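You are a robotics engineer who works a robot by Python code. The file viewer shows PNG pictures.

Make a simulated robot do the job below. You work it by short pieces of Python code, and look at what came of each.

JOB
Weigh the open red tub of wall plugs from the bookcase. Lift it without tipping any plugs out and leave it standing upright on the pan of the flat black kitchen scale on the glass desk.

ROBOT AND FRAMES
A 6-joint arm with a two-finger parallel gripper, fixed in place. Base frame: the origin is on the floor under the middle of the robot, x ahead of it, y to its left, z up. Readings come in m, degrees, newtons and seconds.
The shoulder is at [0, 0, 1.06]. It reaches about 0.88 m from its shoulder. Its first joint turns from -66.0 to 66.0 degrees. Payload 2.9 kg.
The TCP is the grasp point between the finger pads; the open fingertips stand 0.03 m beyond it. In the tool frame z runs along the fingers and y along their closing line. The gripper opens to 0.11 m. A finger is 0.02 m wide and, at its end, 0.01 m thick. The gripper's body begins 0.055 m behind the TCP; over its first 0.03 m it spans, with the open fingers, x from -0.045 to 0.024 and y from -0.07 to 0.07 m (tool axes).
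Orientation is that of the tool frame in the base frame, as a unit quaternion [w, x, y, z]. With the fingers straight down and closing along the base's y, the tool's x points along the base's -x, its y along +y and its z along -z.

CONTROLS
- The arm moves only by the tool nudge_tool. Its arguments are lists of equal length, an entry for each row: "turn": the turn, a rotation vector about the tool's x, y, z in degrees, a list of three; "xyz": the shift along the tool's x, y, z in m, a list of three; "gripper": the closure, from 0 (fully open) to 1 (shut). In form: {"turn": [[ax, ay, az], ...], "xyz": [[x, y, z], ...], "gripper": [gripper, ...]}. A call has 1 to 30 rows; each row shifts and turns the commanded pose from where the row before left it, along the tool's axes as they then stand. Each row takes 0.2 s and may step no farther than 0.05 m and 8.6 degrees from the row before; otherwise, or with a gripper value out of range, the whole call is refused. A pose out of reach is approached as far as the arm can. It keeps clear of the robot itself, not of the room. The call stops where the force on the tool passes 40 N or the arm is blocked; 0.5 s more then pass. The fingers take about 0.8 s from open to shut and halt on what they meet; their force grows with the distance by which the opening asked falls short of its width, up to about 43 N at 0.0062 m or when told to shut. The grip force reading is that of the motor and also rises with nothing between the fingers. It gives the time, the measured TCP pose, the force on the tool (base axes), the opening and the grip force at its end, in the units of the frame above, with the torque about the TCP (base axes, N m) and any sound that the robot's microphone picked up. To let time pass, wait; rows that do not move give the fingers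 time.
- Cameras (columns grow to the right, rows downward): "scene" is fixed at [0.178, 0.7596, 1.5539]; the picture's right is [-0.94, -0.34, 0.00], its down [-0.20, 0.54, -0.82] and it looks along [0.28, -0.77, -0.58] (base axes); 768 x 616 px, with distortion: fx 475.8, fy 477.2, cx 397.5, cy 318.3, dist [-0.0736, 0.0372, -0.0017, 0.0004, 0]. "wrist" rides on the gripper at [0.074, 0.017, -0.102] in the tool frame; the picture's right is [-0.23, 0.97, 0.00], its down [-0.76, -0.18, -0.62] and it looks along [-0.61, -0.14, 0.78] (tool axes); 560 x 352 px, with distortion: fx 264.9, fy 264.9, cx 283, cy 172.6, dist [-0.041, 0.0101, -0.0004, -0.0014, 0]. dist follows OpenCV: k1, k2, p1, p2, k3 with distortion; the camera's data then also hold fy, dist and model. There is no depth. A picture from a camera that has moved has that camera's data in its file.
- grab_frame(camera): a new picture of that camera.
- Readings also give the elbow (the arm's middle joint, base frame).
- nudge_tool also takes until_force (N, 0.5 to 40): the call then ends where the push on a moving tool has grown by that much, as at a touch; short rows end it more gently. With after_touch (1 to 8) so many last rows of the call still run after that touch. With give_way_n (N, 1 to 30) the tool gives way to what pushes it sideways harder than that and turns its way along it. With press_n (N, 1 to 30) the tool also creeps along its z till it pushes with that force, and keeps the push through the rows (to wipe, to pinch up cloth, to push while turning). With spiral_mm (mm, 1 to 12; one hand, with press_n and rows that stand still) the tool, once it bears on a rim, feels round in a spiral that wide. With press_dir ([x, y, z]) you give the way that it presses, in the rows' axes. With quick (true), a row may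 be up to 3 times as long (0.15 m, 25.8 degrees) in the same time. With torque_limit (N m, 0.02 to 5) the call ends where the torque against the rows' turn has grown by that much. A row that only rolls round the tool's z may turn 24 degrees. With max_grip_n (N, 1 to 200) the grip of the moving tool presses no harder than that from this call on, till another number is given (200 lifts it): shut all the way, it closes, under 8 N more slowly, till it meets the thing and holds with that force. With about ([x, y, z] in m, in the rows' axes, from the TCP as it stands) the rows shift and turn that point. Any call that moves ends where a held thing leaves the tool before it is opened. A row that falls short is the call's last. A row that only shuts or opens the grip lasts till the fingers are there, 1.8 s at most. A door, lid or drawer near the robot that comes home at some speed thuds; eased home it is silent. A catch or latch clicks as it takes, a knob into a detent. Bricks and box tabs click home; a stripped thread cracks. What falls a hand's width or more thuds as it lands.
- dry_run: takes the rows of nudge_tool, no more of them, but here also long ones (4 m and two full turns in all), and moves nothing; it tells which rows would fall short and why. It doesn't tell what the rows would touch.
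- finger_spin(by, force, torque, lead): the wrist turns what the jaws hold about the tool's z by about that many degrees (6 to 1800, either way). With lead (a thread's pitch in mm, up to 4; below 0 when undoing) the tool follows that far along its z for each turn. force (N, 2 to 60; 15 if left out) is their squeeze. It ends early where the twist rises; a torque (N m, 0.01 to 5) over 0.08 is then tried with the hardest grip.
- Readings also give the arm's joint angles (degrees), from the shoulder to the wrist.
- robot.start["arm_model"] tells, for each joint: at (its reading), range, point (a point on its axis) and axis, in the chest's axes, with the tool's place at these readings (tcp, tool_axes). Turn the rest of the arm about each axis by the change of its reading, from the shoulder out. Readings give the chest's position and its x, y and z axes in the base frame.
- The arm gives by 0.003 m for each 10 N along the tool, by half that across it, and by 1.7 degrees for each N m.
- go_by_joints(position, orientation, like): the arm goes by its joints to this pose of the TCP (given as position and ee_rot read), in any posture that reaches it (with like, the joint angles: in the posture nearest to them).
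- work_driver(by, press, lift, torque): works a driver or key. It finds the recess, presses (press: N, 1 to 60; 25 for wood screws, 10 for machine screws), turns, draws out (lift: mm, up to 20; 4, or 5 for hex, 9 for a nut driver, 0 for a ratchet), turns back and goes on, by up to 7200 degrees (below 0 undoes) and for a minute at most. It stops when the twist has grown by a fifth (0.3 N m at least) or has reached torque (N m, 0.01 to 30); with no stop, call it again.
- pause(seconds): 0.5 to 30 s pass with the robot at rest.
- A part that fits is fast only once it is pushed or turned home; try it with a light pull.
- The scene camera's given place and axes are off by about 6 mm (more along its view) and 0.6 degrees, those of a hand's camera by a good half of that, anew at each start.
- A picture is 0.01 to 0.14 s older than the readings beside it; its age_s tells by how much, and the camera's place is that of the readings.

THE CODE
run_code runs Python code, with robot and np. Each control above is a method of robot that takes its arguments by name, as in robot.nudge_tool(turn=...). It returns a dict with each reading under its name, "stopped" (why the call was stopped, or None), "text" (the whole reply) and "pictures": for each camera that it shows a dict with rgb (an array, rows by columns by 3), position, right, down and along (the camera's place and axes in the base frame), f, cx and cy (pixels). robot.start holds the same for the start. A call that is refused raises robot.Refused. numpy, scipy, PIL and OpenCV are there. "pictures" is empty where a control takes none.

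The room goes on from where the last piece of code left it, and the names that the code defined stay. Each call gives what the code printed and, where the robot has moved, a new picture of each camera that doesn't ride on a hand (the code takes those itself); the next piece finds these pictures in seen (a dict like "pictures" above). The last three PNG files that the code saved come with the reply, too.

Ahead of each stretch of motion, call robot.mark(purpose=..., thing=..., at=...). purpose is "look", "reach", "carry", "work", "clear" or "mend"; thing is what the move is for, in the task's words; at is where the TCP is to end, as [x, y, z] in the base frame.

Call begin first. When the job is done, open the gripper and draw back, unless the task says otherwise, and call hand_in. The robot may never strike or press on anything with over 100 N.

Request:
begin()

```text
The code runs in /workdir/runs/start0.
time_s: 0.0
position: [0.2724, -0.2753, 1.3207]
ee_rot: [0.001, 0.0, 1.0, -0.002]
contact_force: [-0.9, -0.1, -0.4]
wrist_torque: [0.01, -0.01, 0.02]
width: 0.1099
grip_force: 0.0
joint angles: [45.2, 9.8, 0.0, 65.9, 0.2, 104.1, -45.5]
elbow: [0.0643, -0.0654, 1.4172]
chest position: [-0.0001, -0.0005, 1.0598]
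chest axes: [[1.0, 0.0, 0.0], [0.0, 1.0, 0.0], [0.0, 0.0, 1.0]]
at 0 s; pictures: scene
```

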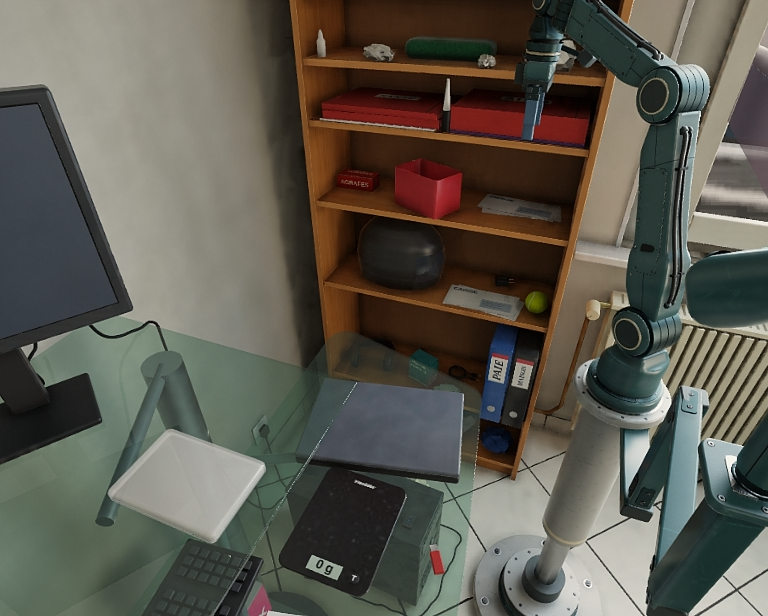

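```python
from PIL import Image
import cv2, json
print({k:v for k,v in robot.start.items() if k not in('pictures',)})
s=robot.grab_frame(camera='scene'); w=robot.grab_frame(camera='wrist')
S=s['pictures']['scene']; W=w['pictures']['wrist']
for P in (S,W): print({k:v for k,v in P.items() if k!='rgb'})
Image.fromarray(S['rgb']).resize((1536,1232),Image.LANCZOS).save('s.png')
Image.fromarray(W['rgb']).resize((1120,704),Image.LANCZOS).save('w.png')
```

```text
{'stopped': None, 'text': 'time_s: 0.0\nposition: [0.2724, -0.2753, 1.3207]\nee_rot: [0.001, 0.0, 1.0, -0.002]\ncontact_force: [-0.9, -0.1, -0.4]\nwrist_torque: [0.01, -0.01, 0.02]\nwidth: 0.1099\ngrip_force: 0.0\njoint angles: [45.2, 9.8, 0.0, 65.9, 0.2, 104.1, -45.5]\nelbow: [0.0643, -0.0654, 1.4172]\nchest position: [-0.0001, -0.0005, 1.0598]\nchest axes: [[1.0, 0.0, 0.0], [0.0, 1.0, 0.0], [0.0, 0.0, 1.0]]', 'time_s': 0.0, 'position': [0.2724, -0.2753, 1.3207], 'ee_rot': [0.001, 0.0, 1.0, -0.002], 'contact_force': [-0.9, -0.1, -0.4], 'wrist_torque': [0.01, -0.01, 0.02], 'width': 0.1099, 'grip_force': 0.0, 'joint angles': [45.2, 9.8, 0.0, 65.9, 0.2, 104.1, -45.5], 'elbow': [0.0643, -0.0654, 1.4172], 'chest position': [-0.0001, -0.0005, 1.0598], 'chest axes': [[1.0, 0.0, 0.0], [0.0, 1.0, 0.0], [0.0, 0.0, 1.0]], 'arm_model': {'at': [45.24, 9.81, 0.0, 65.92, 0.2, 104.1, -45.45], 'range': [[-64.0, 64.0], [-84.0, 118.0], [0.0, 0.0], [2.0, 147.0], [-84.0, 84.0], [-115.0, 115.0], [-172.0, 172.0]], 'point': [[0.0, 0.0, -0.119], [0.0, 0.0, 0.0], [0.0132, -0.0133, 0.1085], [0.0642, -0.0648, 0.3569], [0.2313, -0.2333, 0.4472], [0.2725, -0.2751, 0.4622], [0.2726, -0.2752, 0.3962]], 'axis': [[0.0, 0.0, -1.0], [0.7101, 0.7041, 0.0], [0.0, 0.0, 0.0], [0.7101, 0.7041, 0.0], [0.1735, -0.175, -0.9692], [0.7124, 0.7017, 0.0008], [0.0026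, -0.0014, -1.0]], 'slides': [False, False, False, False, False, False, False], 'tcp': [0.273, -0.2754, 0.2612], 'tool_axes': [[-1.0, -0.0003, -0.0026], [-0.0003, 1.0, -0.0014], [0.0026, -0.0014, -1.0]]}}
{'position': array([0.178 , 0.7596, 1.5539]), 'right': array([-0.9388, -0.3444,  0.    ]), 'down': array([-0.1994,  0.5437, -0.8152]), 'along': array([ 0.2807, -0.7654, -0.5791]), 'f': 475.8, 'cx': 397.5, 'cy': 318.3, 'fy': 477.2, 'dist': array([-0.0736,  0.0372, -0.0017,  0.0004,  0.    ]), 'model': 'radial', 'age_s': 0.046}
{'position': array([ 0.1988, -0.258 ,  1.4246]), 'right': array([ 0.2276,  0.9737, -0.0011]), 'down': array([ 0.7609, -0.1772,  0.6242]), 'along': array([ 0.6077, -0.1429, -0.7813]), 'f': 264.9, 'cx': 283.0, 'cy': 172.6, 'fy': 264.9, 'dist': array([-0.041 ,  0.0101, -0.0004, -0.0014,  0.    ]), 'model': 'radial', 'age_s': 0.045}
at 0 s; pictures: s.png, w.png
```

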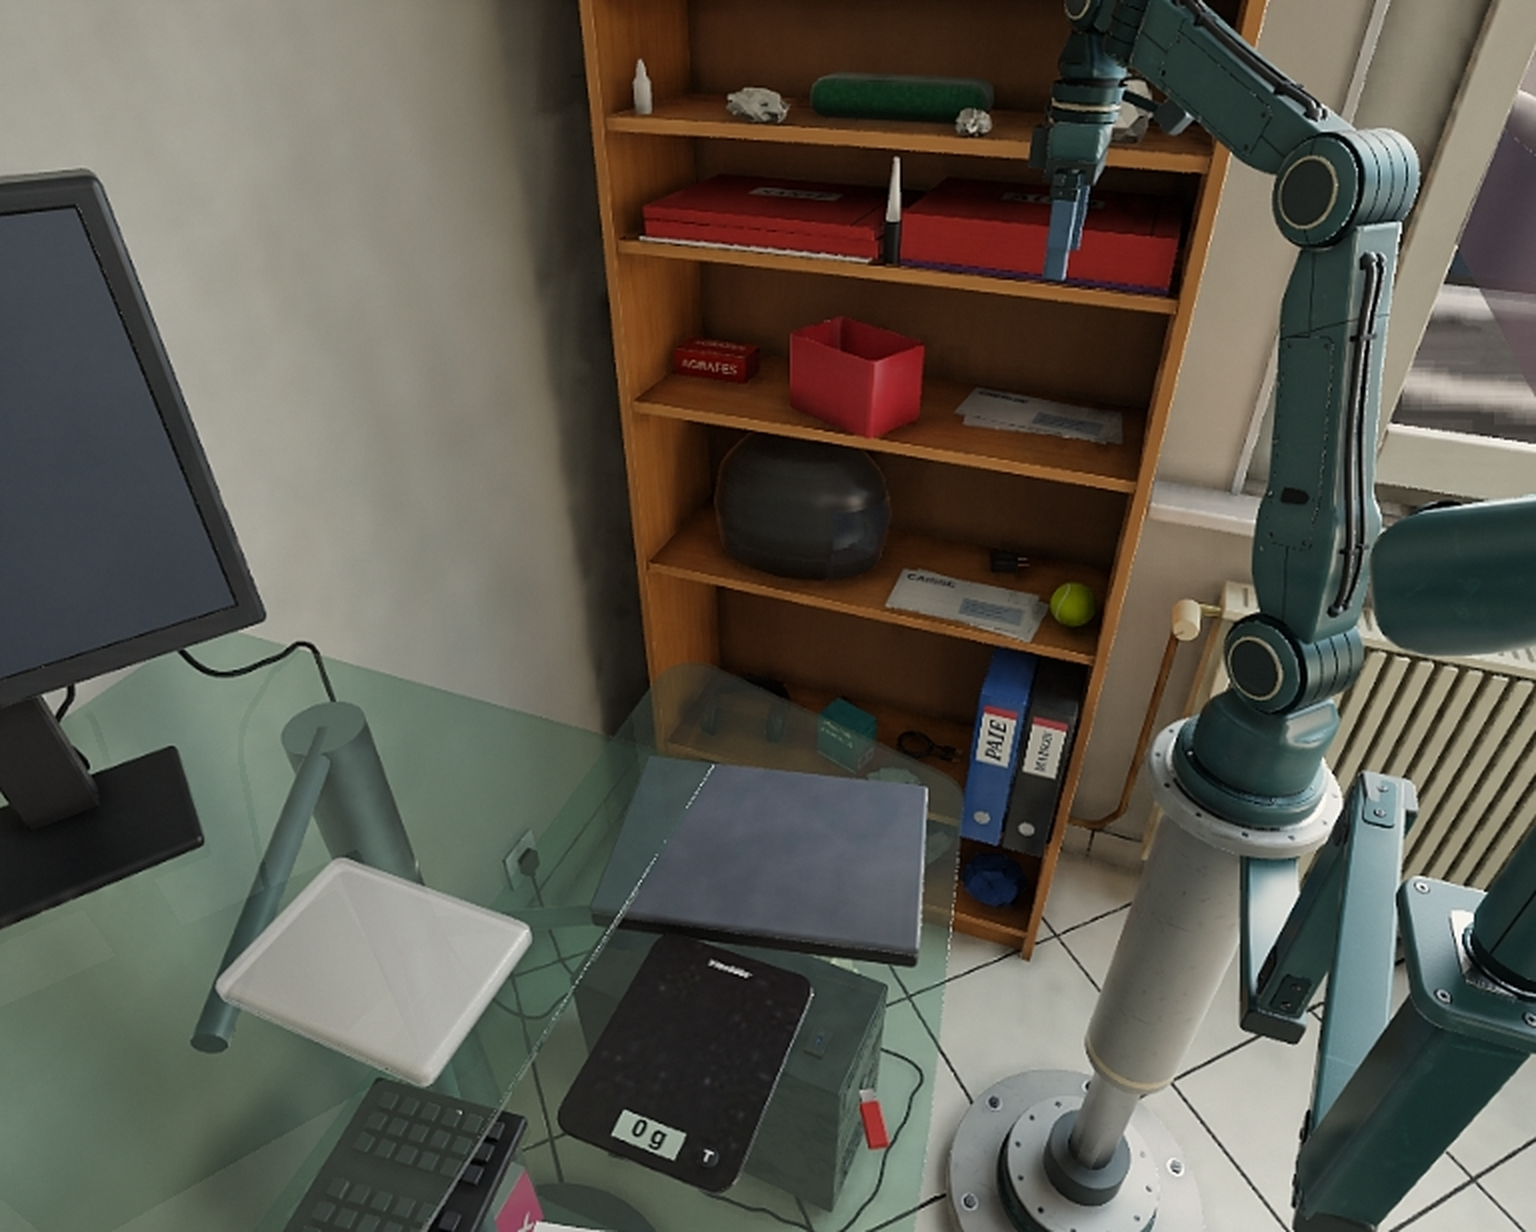

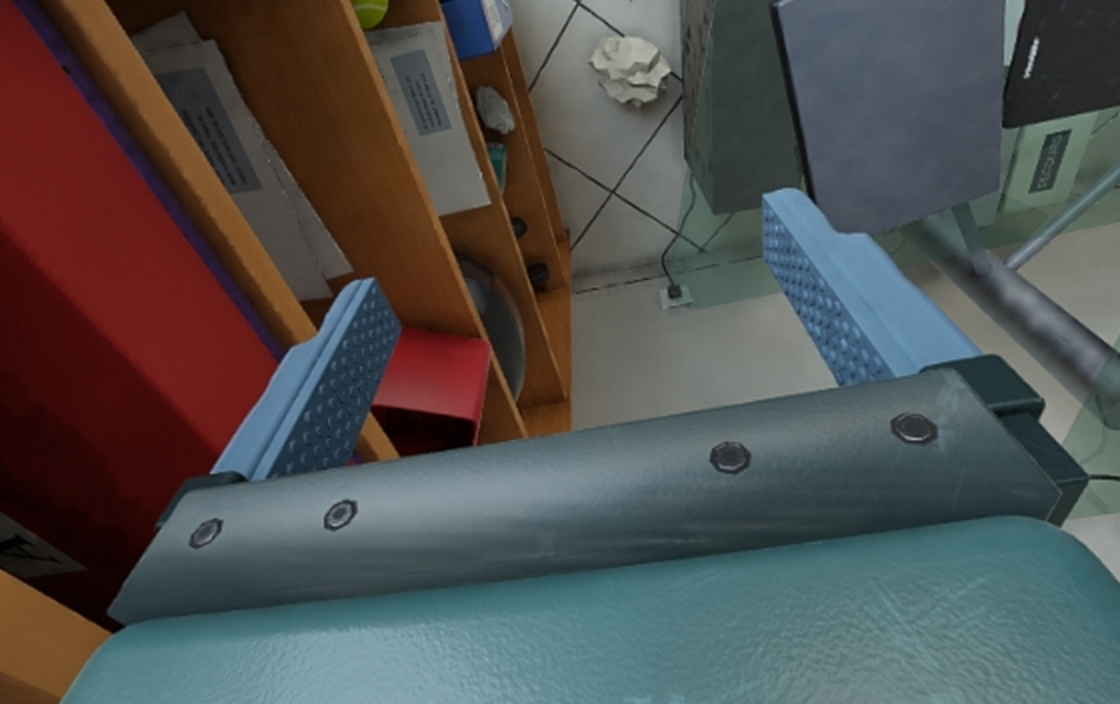

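```python
from scipy.spatial.transform import Rotation as Rot
from PIL import ImageDraw
np.set_printoptions(precision=4,suppress=True,linewidth=160)
def Kof(P): return np.array([[P['f'],0,P['cx']],[0,P['fy'],P['cy']],[0,0,1.]])
def Rof(P): return np.stack([P['right'],P['down'],P['along']],1)
def ray(P,uv):
    n=cv2.undistortPoints(np.array([[uv]],float),Kof(P),np.array(P['dist']))[0,0]
    d=Rof(P)@np.array([n[0],n[1],1]); return np.array(P['position']),d/np.linalg.norm(d)
def proj(P,X):
    X=np.atleast_2d(np.array(X,float)); c=(X-P['position'])@Rof(P)
    return cv2.projectPoints(c,np.zeros(3),np.zeros(3),Kof(P),np.array(P['dist']))[0][:,0]
def onz(P,uv,z):
    o,d=ray(P,uv); return o+d*(z-o[2])/d[2]
def tri(*obs):
    A=np.zeros((3,3));b=np.zeros(3);rs=[ray(P,uv) for P,uv in obs]
    for o,d in rs:
        M=np.eye(3)-np.outer(d,d);A+=M;b+=M@o
    X=np.linalg.solve(A,b)
    return X,[round(float(np.linalg.norm(np.cross(X-o,d))),4) for o,d in rs]
def crop(P,box,name,k=8,gain=1.0,gamma=1.0,lines=(),pts=(),step=10):
    x0,y0,x1,y1=box
    a=(np.clip((P['rgb'][y0:y1,x0:x1]/255.)**gamma*gain,0,1)*255).astype(np.uint8)
    im=Image.fromarray(a).resize(((x1-x0)*k,(y1-y0)*k),Image.BICUBIC)
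    d=ImageDraw.Draw(im)
    f=lambda u,v:((u-x0+.5)*k,(v-y0+.5)*k)
    for x in range(-(-x0//step)*step,x1,step):
        X,_=f(x,0); d.line([X,0,X,8],fill='yellow'); d.text((X+2,8),str(x),fill='yellow')
    for y in range(-(-y0//step)*step,y1,step):
        _,Y=f(0,y); d.line([0,Y,8,Y],fill='yellow'); d.text((10,Y-5),str(y),fill='yellow')
    for L in lines:
        q=proj(P,L); d.line([f(*p) for p in q],fill='cyan')
    for p in pts:
        X,Y=f(*proj(P,p)[0]); d.ellipse([X-3,Y-3,X+3,Y+3],outline='lime')
    im.save(name)
crop(S,(370,130,500,240),'a.png',k=9,gamma=.7)
crop(W,(150,120,290,250),'b.png',k=8,gamma=.7)
crop(S,(260,360,490,616),'c.png',k=5,gamma=.8)
```

```text
at 0 s; pictures: a.png, b.png, c.png
```

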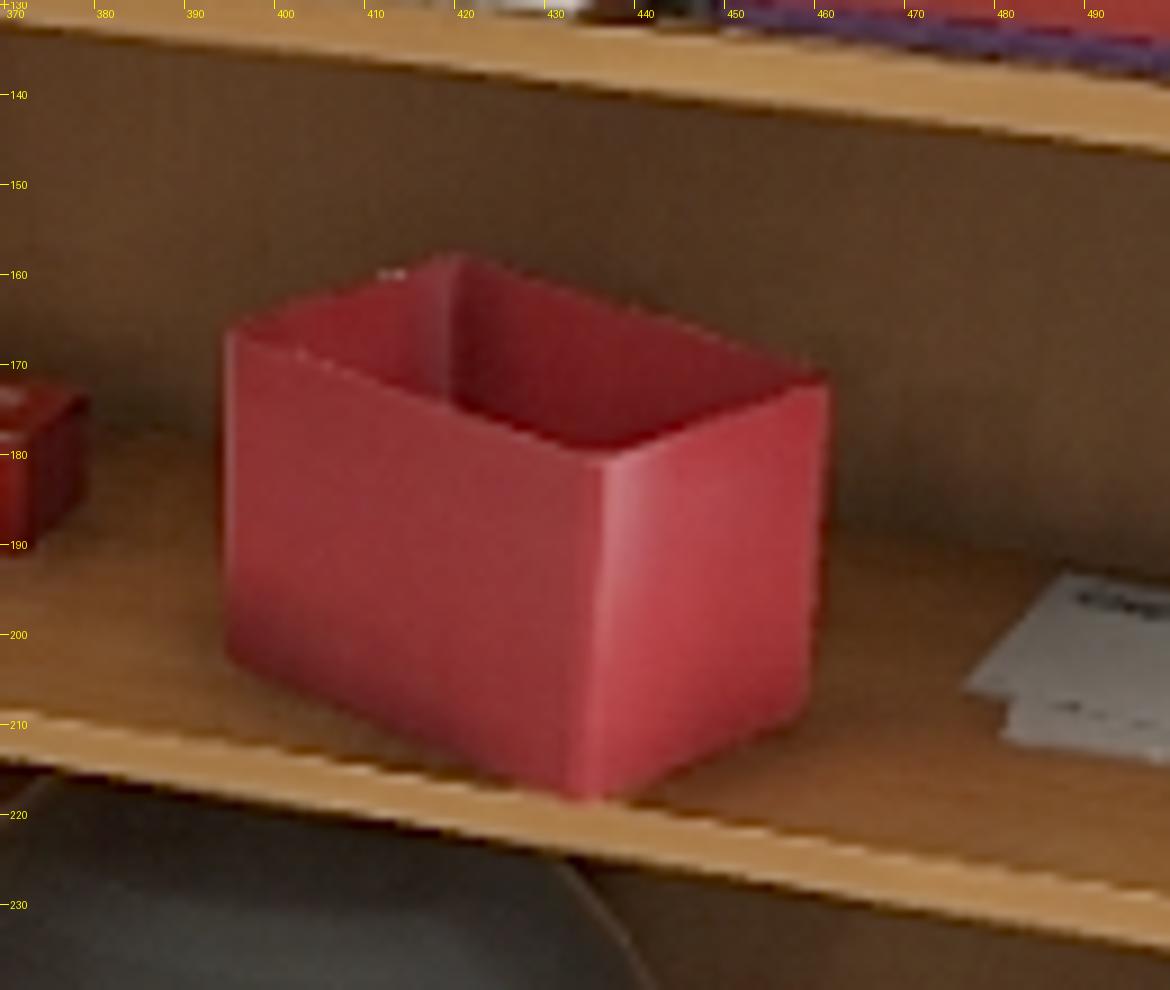

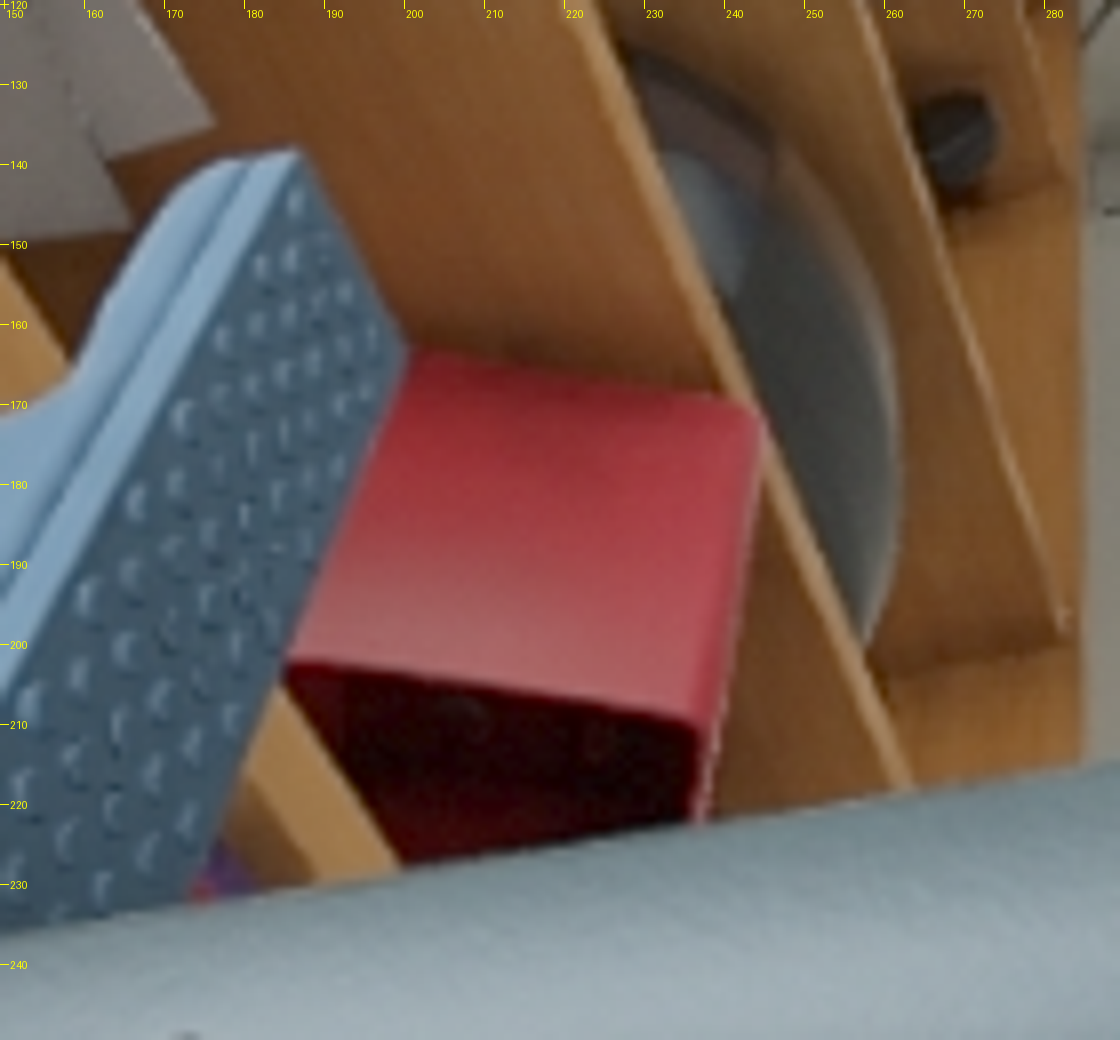

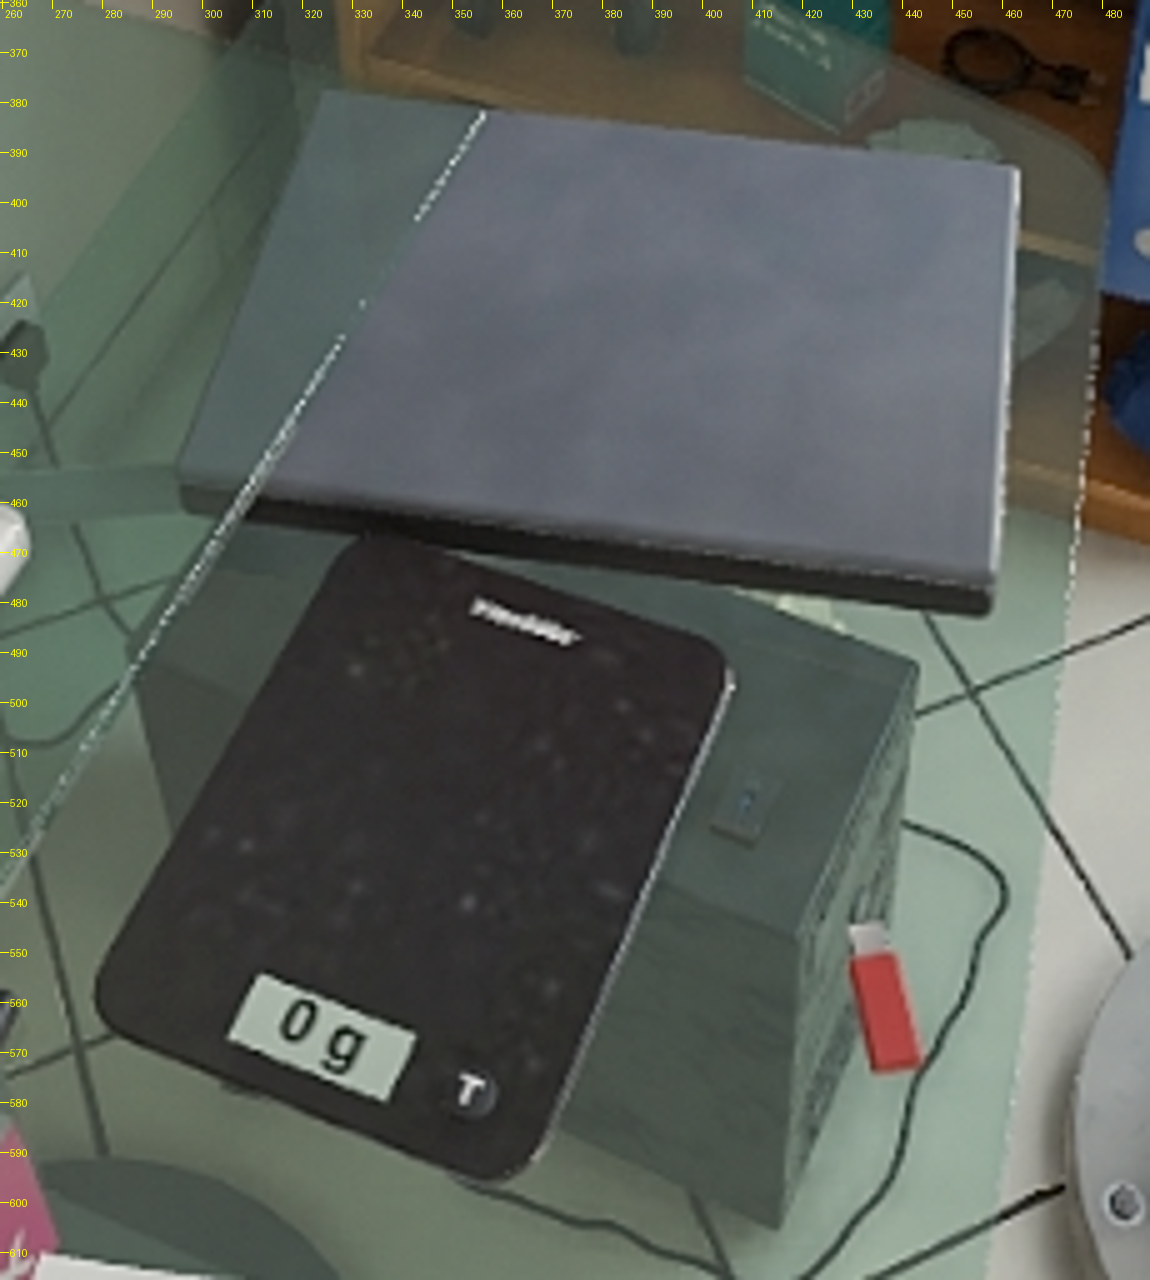

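```python
print('tub near top',tri((S,(436,180.3)),(W,(237.5,210))))
print('tub near bot',tri((S,(434.5,218.7)),(W,(244,171))))
print('tub right top',tri((S,(461.5,172)),(W,(185,202))))
print('laptop far-left',tri((S,(324,378)),(W,(417,118))))
print('laptop near-left',tri((S,(295.5,455)),(W,(499.5,95))))
print('laptop far-right',tri((S,(463,393)),(W,(388,2))))
print('logo',tri((S,(364.5,484)),(W,(515.5,29))))
print('ball',tri((S,(536,302)),(W,(183,3))))
crop(W,(370,0,560,160),'b.png',k=7,gamma=.7)
crop(W,(0,0,300,330),'c.png',k=4,gamma=.7,step=20)
crop(S,(290,30,620,350),'a.png',k=4,gamma=.8,step=20)
```

```text
tub near top (array([ 0.4941, -0.4027,  1.1311]), [0.0064, 0.0064])
tub near bot (array([ 0.4942, -0.4042,  1.026 ]), [0.005, 0.005])
tub right top (array([ 0.4455, -0.469 ,  1.1408]), [0.0031, 0.0031])
laptop far-left (array([0.6219, 0.0272, 0.7705]), [0.0149, 0.0149])
laptop near-left (array([0.5904, 0.2419, 0.7616]), [0.0017, 0.0017])
laptop far-right (array([ 0.3106, -0.0534,  0.7634]), [0.0012, 0.0012])
logo (array([0.4331, 0.2472, 0.7476]), [0.0025, 0.0025])
ball (array([ 0.2037, -0.4736,  0.7858]), [0.008, 0.008])
at 0 s; pictures: b.png, c.png, a.png
```

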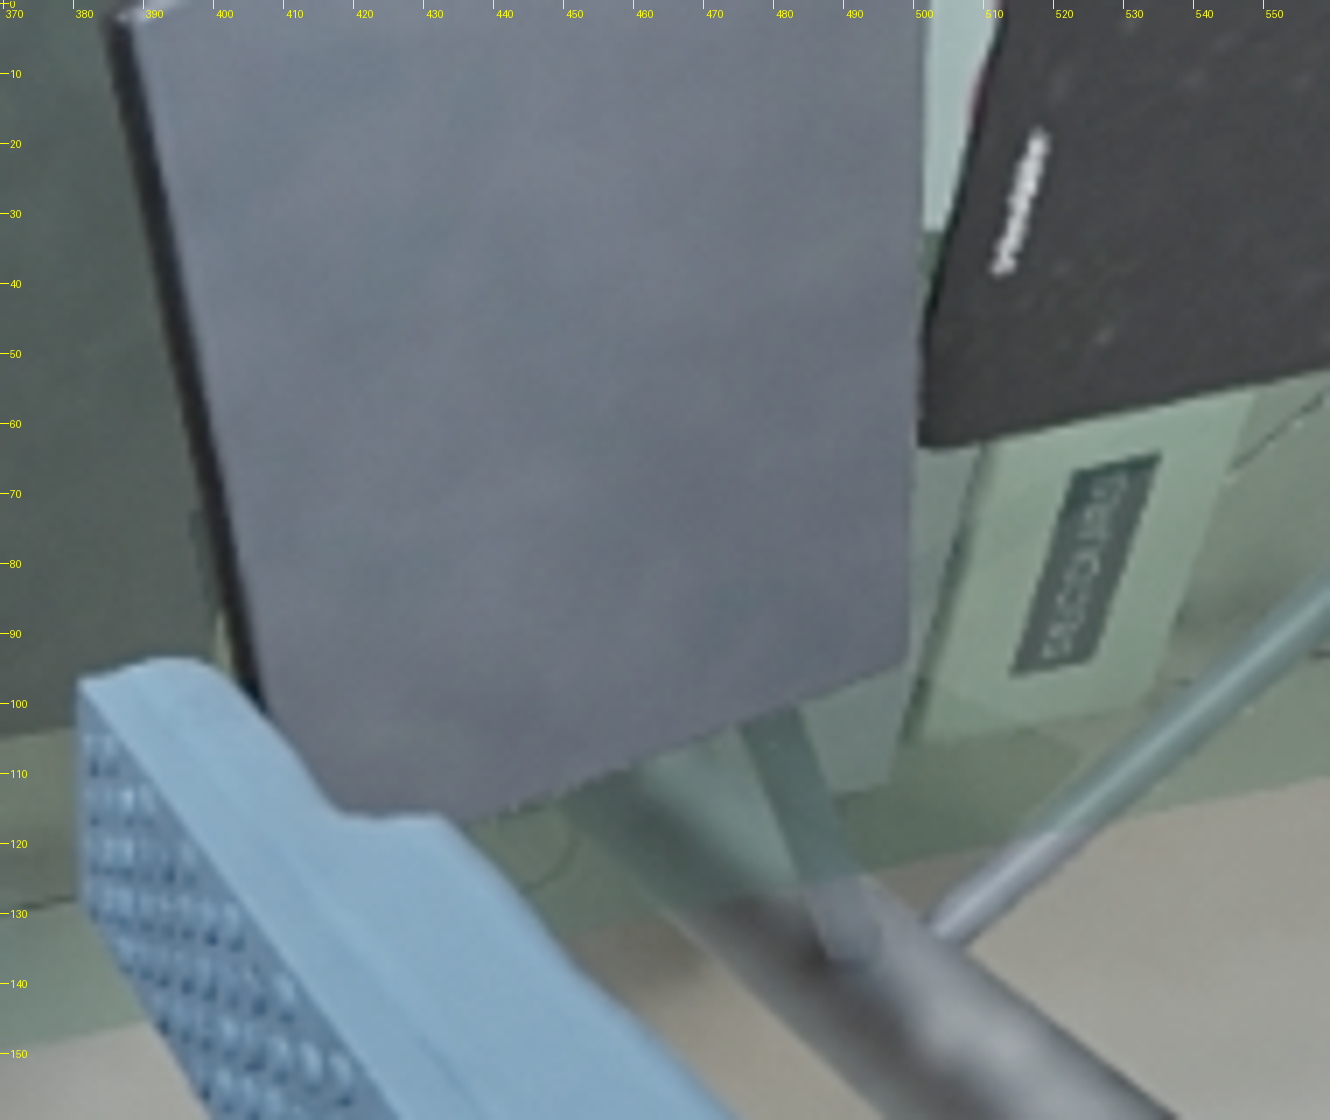

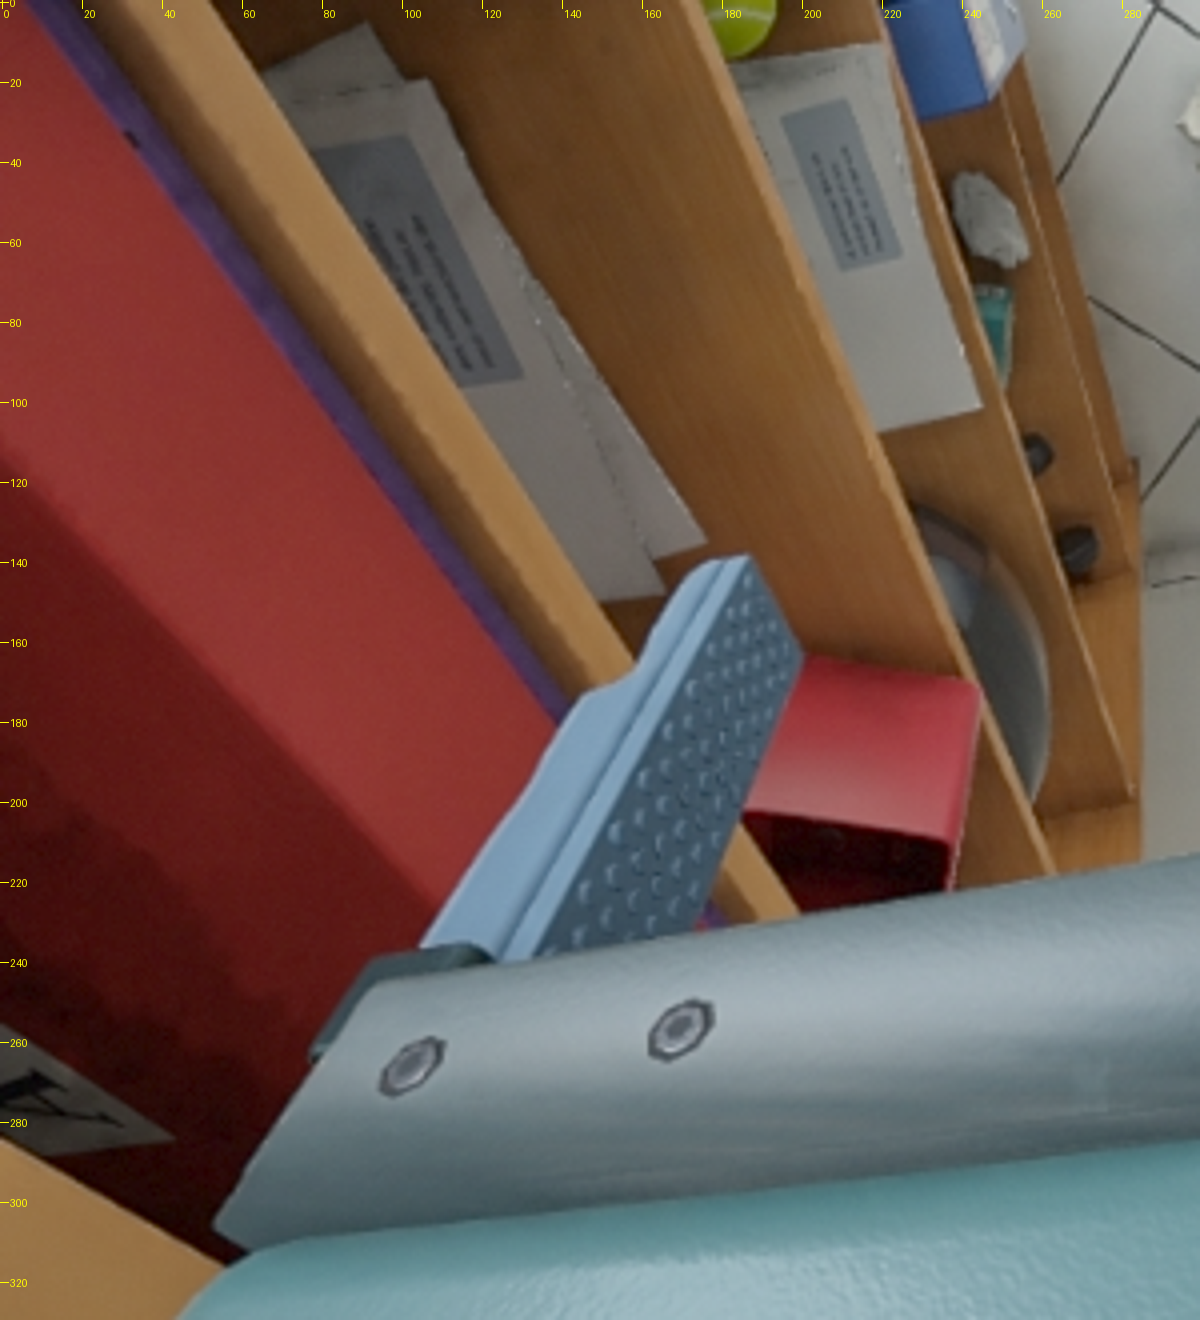

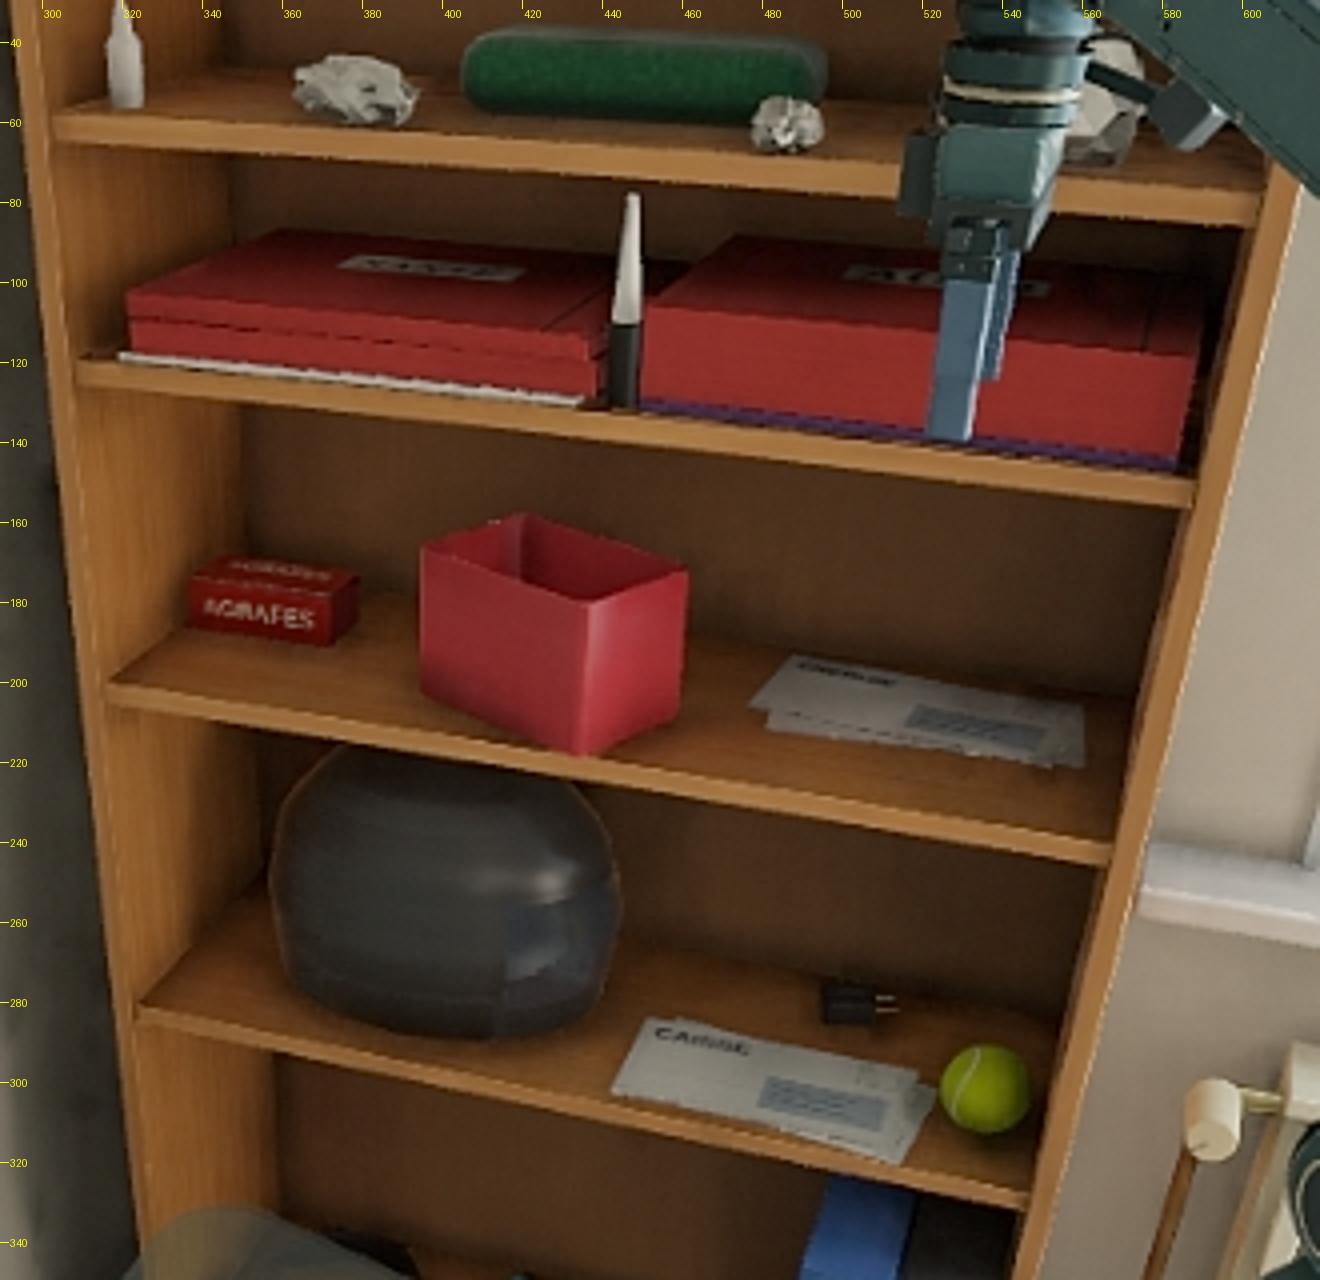

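```python
p0=np.array(robot.start['position'])
def Rq(q): return Rot.from_quat([q[1],q[2],q[3],q[0]]).as_matrix()
R0=Rq(robot.start['ee_rot'])
def fing(p,R,w):
    L=[]
    for s in(1,-1):
        L.append([p+R@np.array(v) for v in [(-.01,s*w/2,-.03),(-.01,s*w/2,.03),(.01,s*w/2,.03),(.01,s*w/2,-.03)]])
        L.append([p+R@np.array(v) for v in [(-.01,s*w/2,.03),(-.01,s*(w/2+.01),.03),(.01,s*(w/2+.01),.03),(.01,s*w/2,.03)]])
    return L
crop(S,(490,40,610,160),'a.png',k=9,gamma=.7,lines=fing(p0,R0,.11))
crop(W,(0,0,560,352),'b.png',k=3,gamma=.7,lines=fing(p0,R0,.11),step=20)
crop(S,(460,280,768,616),'c.png',k=4,gamma=.8,lines=[[(0,0,z) for z in np.linspace(0,1.06,10)],[np.array([0,0,1.06])+t*np.array([.71,.704,0]) for t in (-.05,.05)]],step=20)
```

```text
at 0 s; pictures: a.png, b.png, c.png
```

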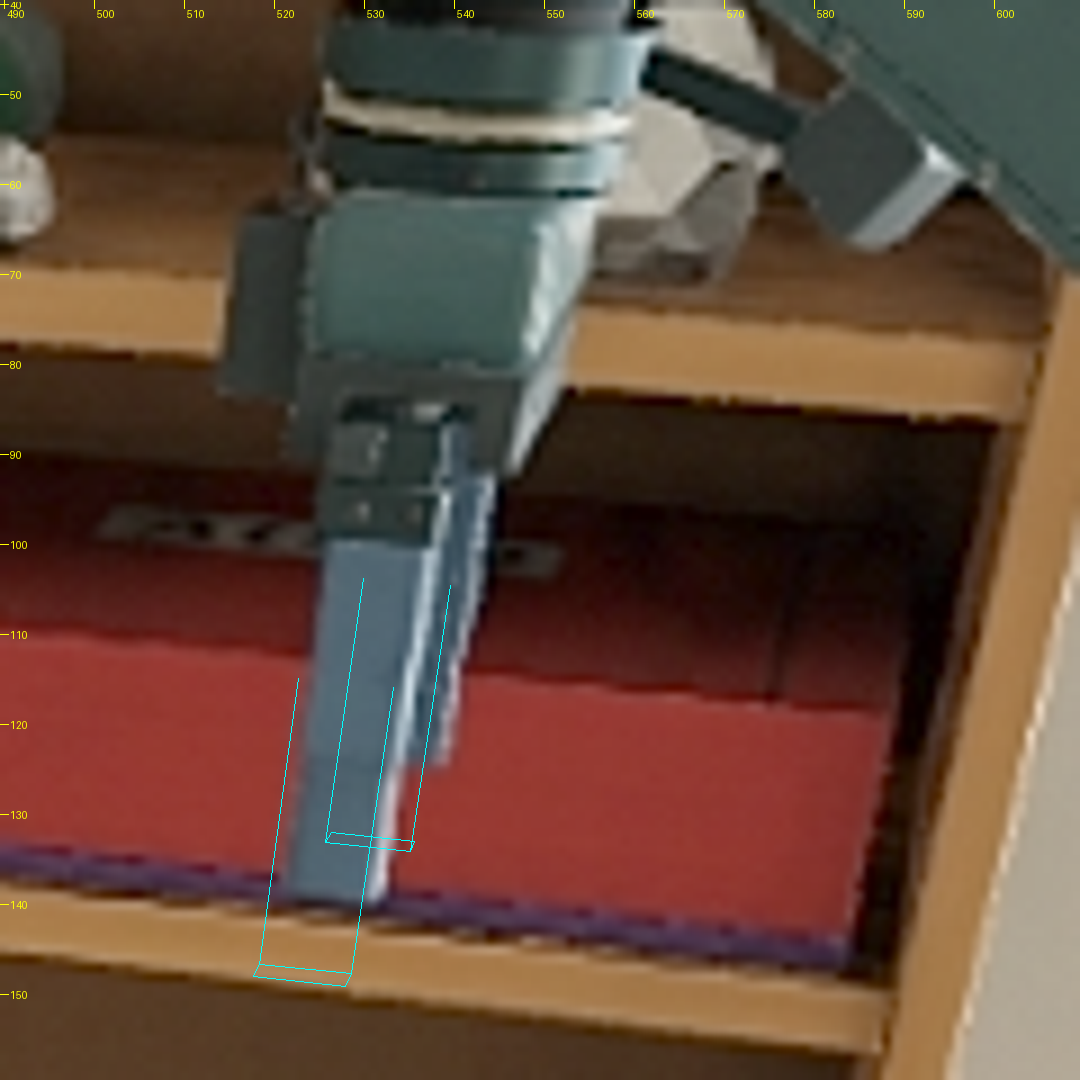

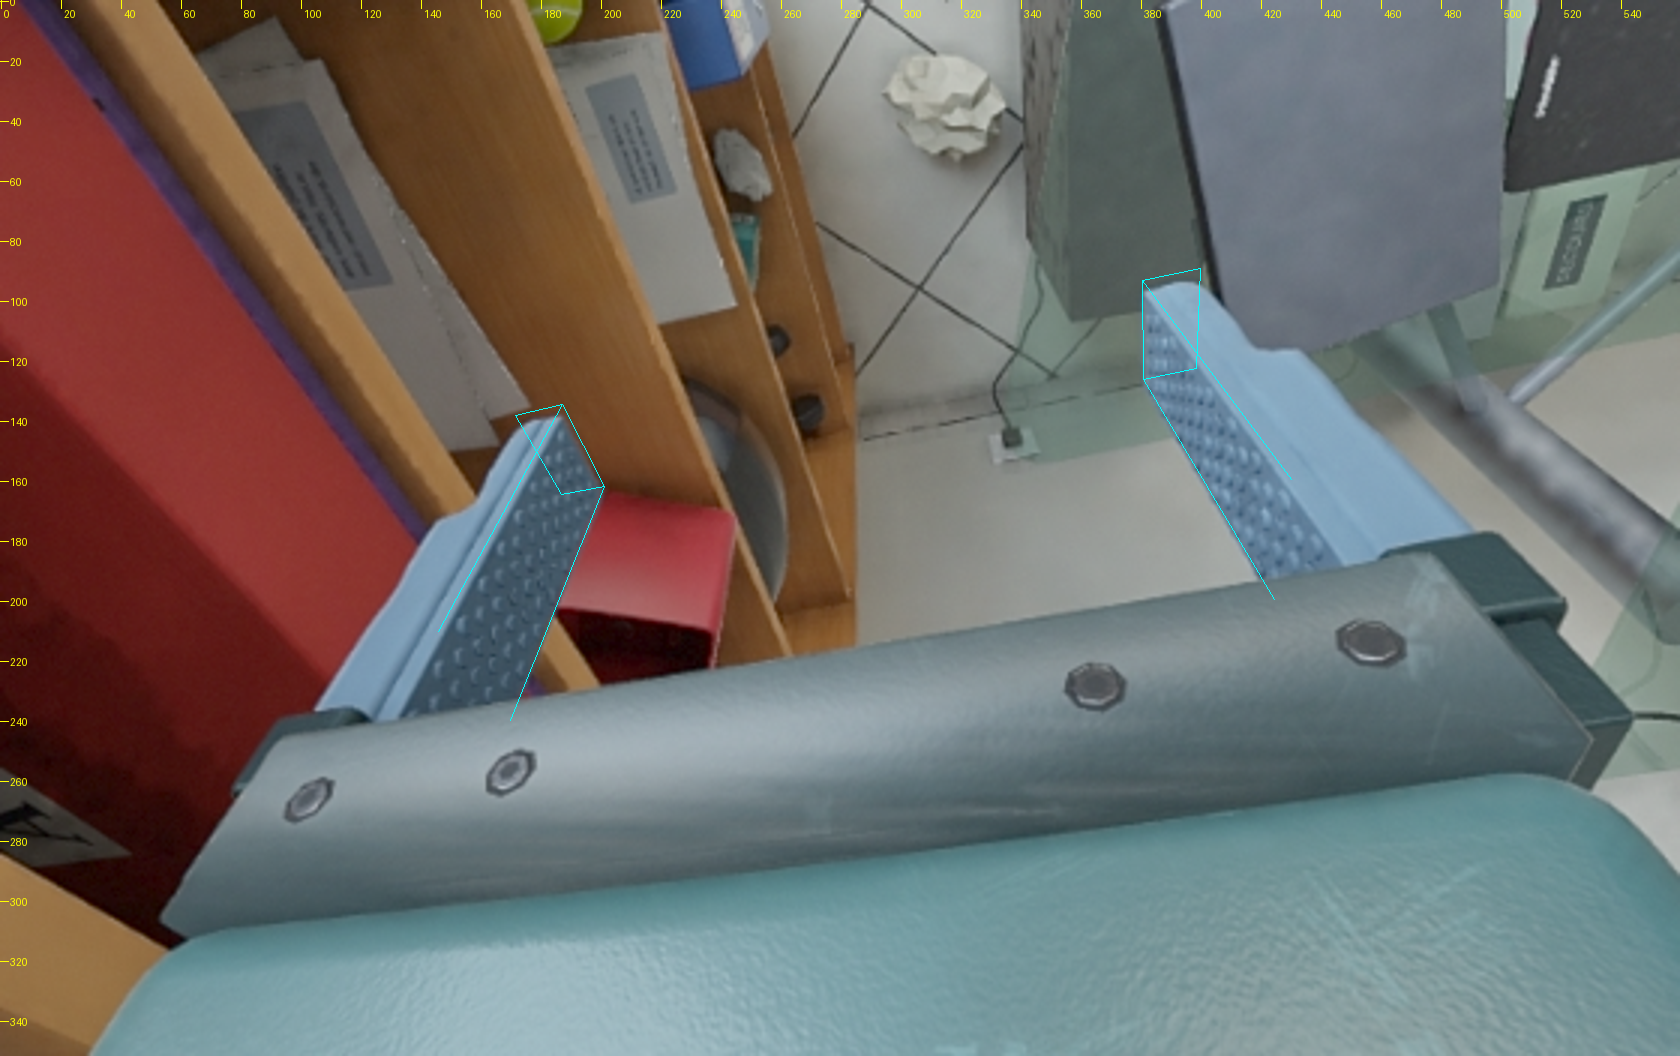

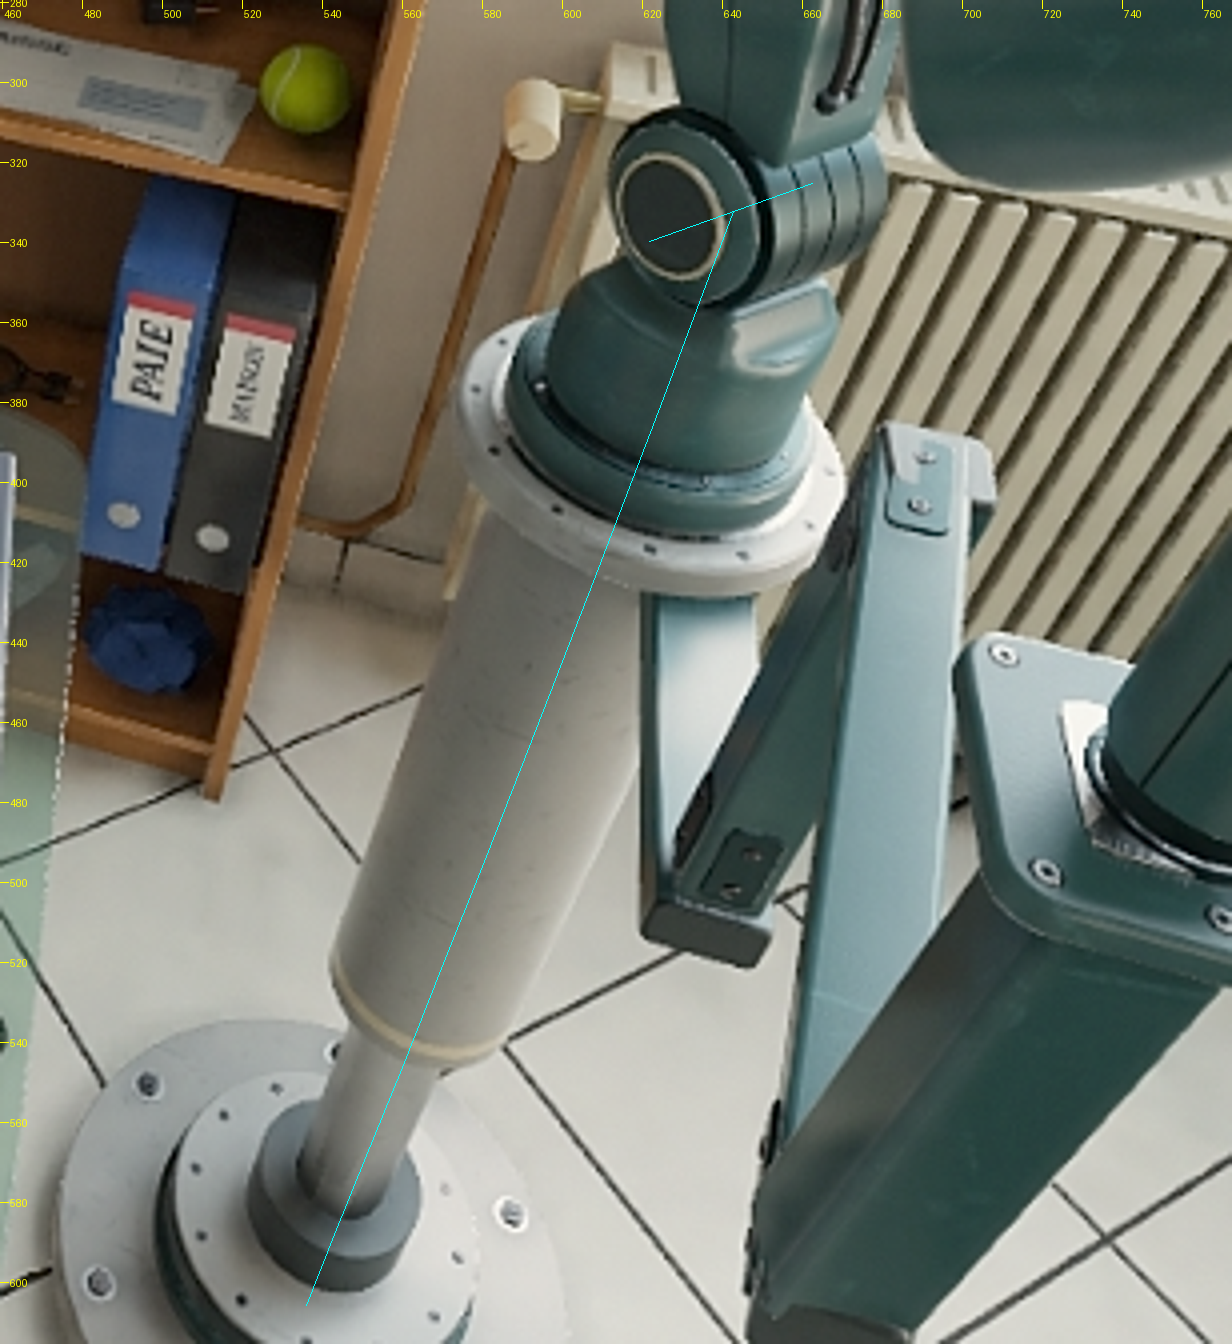

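```python
crop(S,(465,180,585,250),'a.png',k=11,gamma=.7)
crop(S,(430,270,560,340),'b.png',k=11,gamma=.7)
crop(S,(0,280,400,616),'c.png',k=4,gamma=.9,step=20)
```

```text
at 0 s; pictures: a.png, b.png, c.png
```

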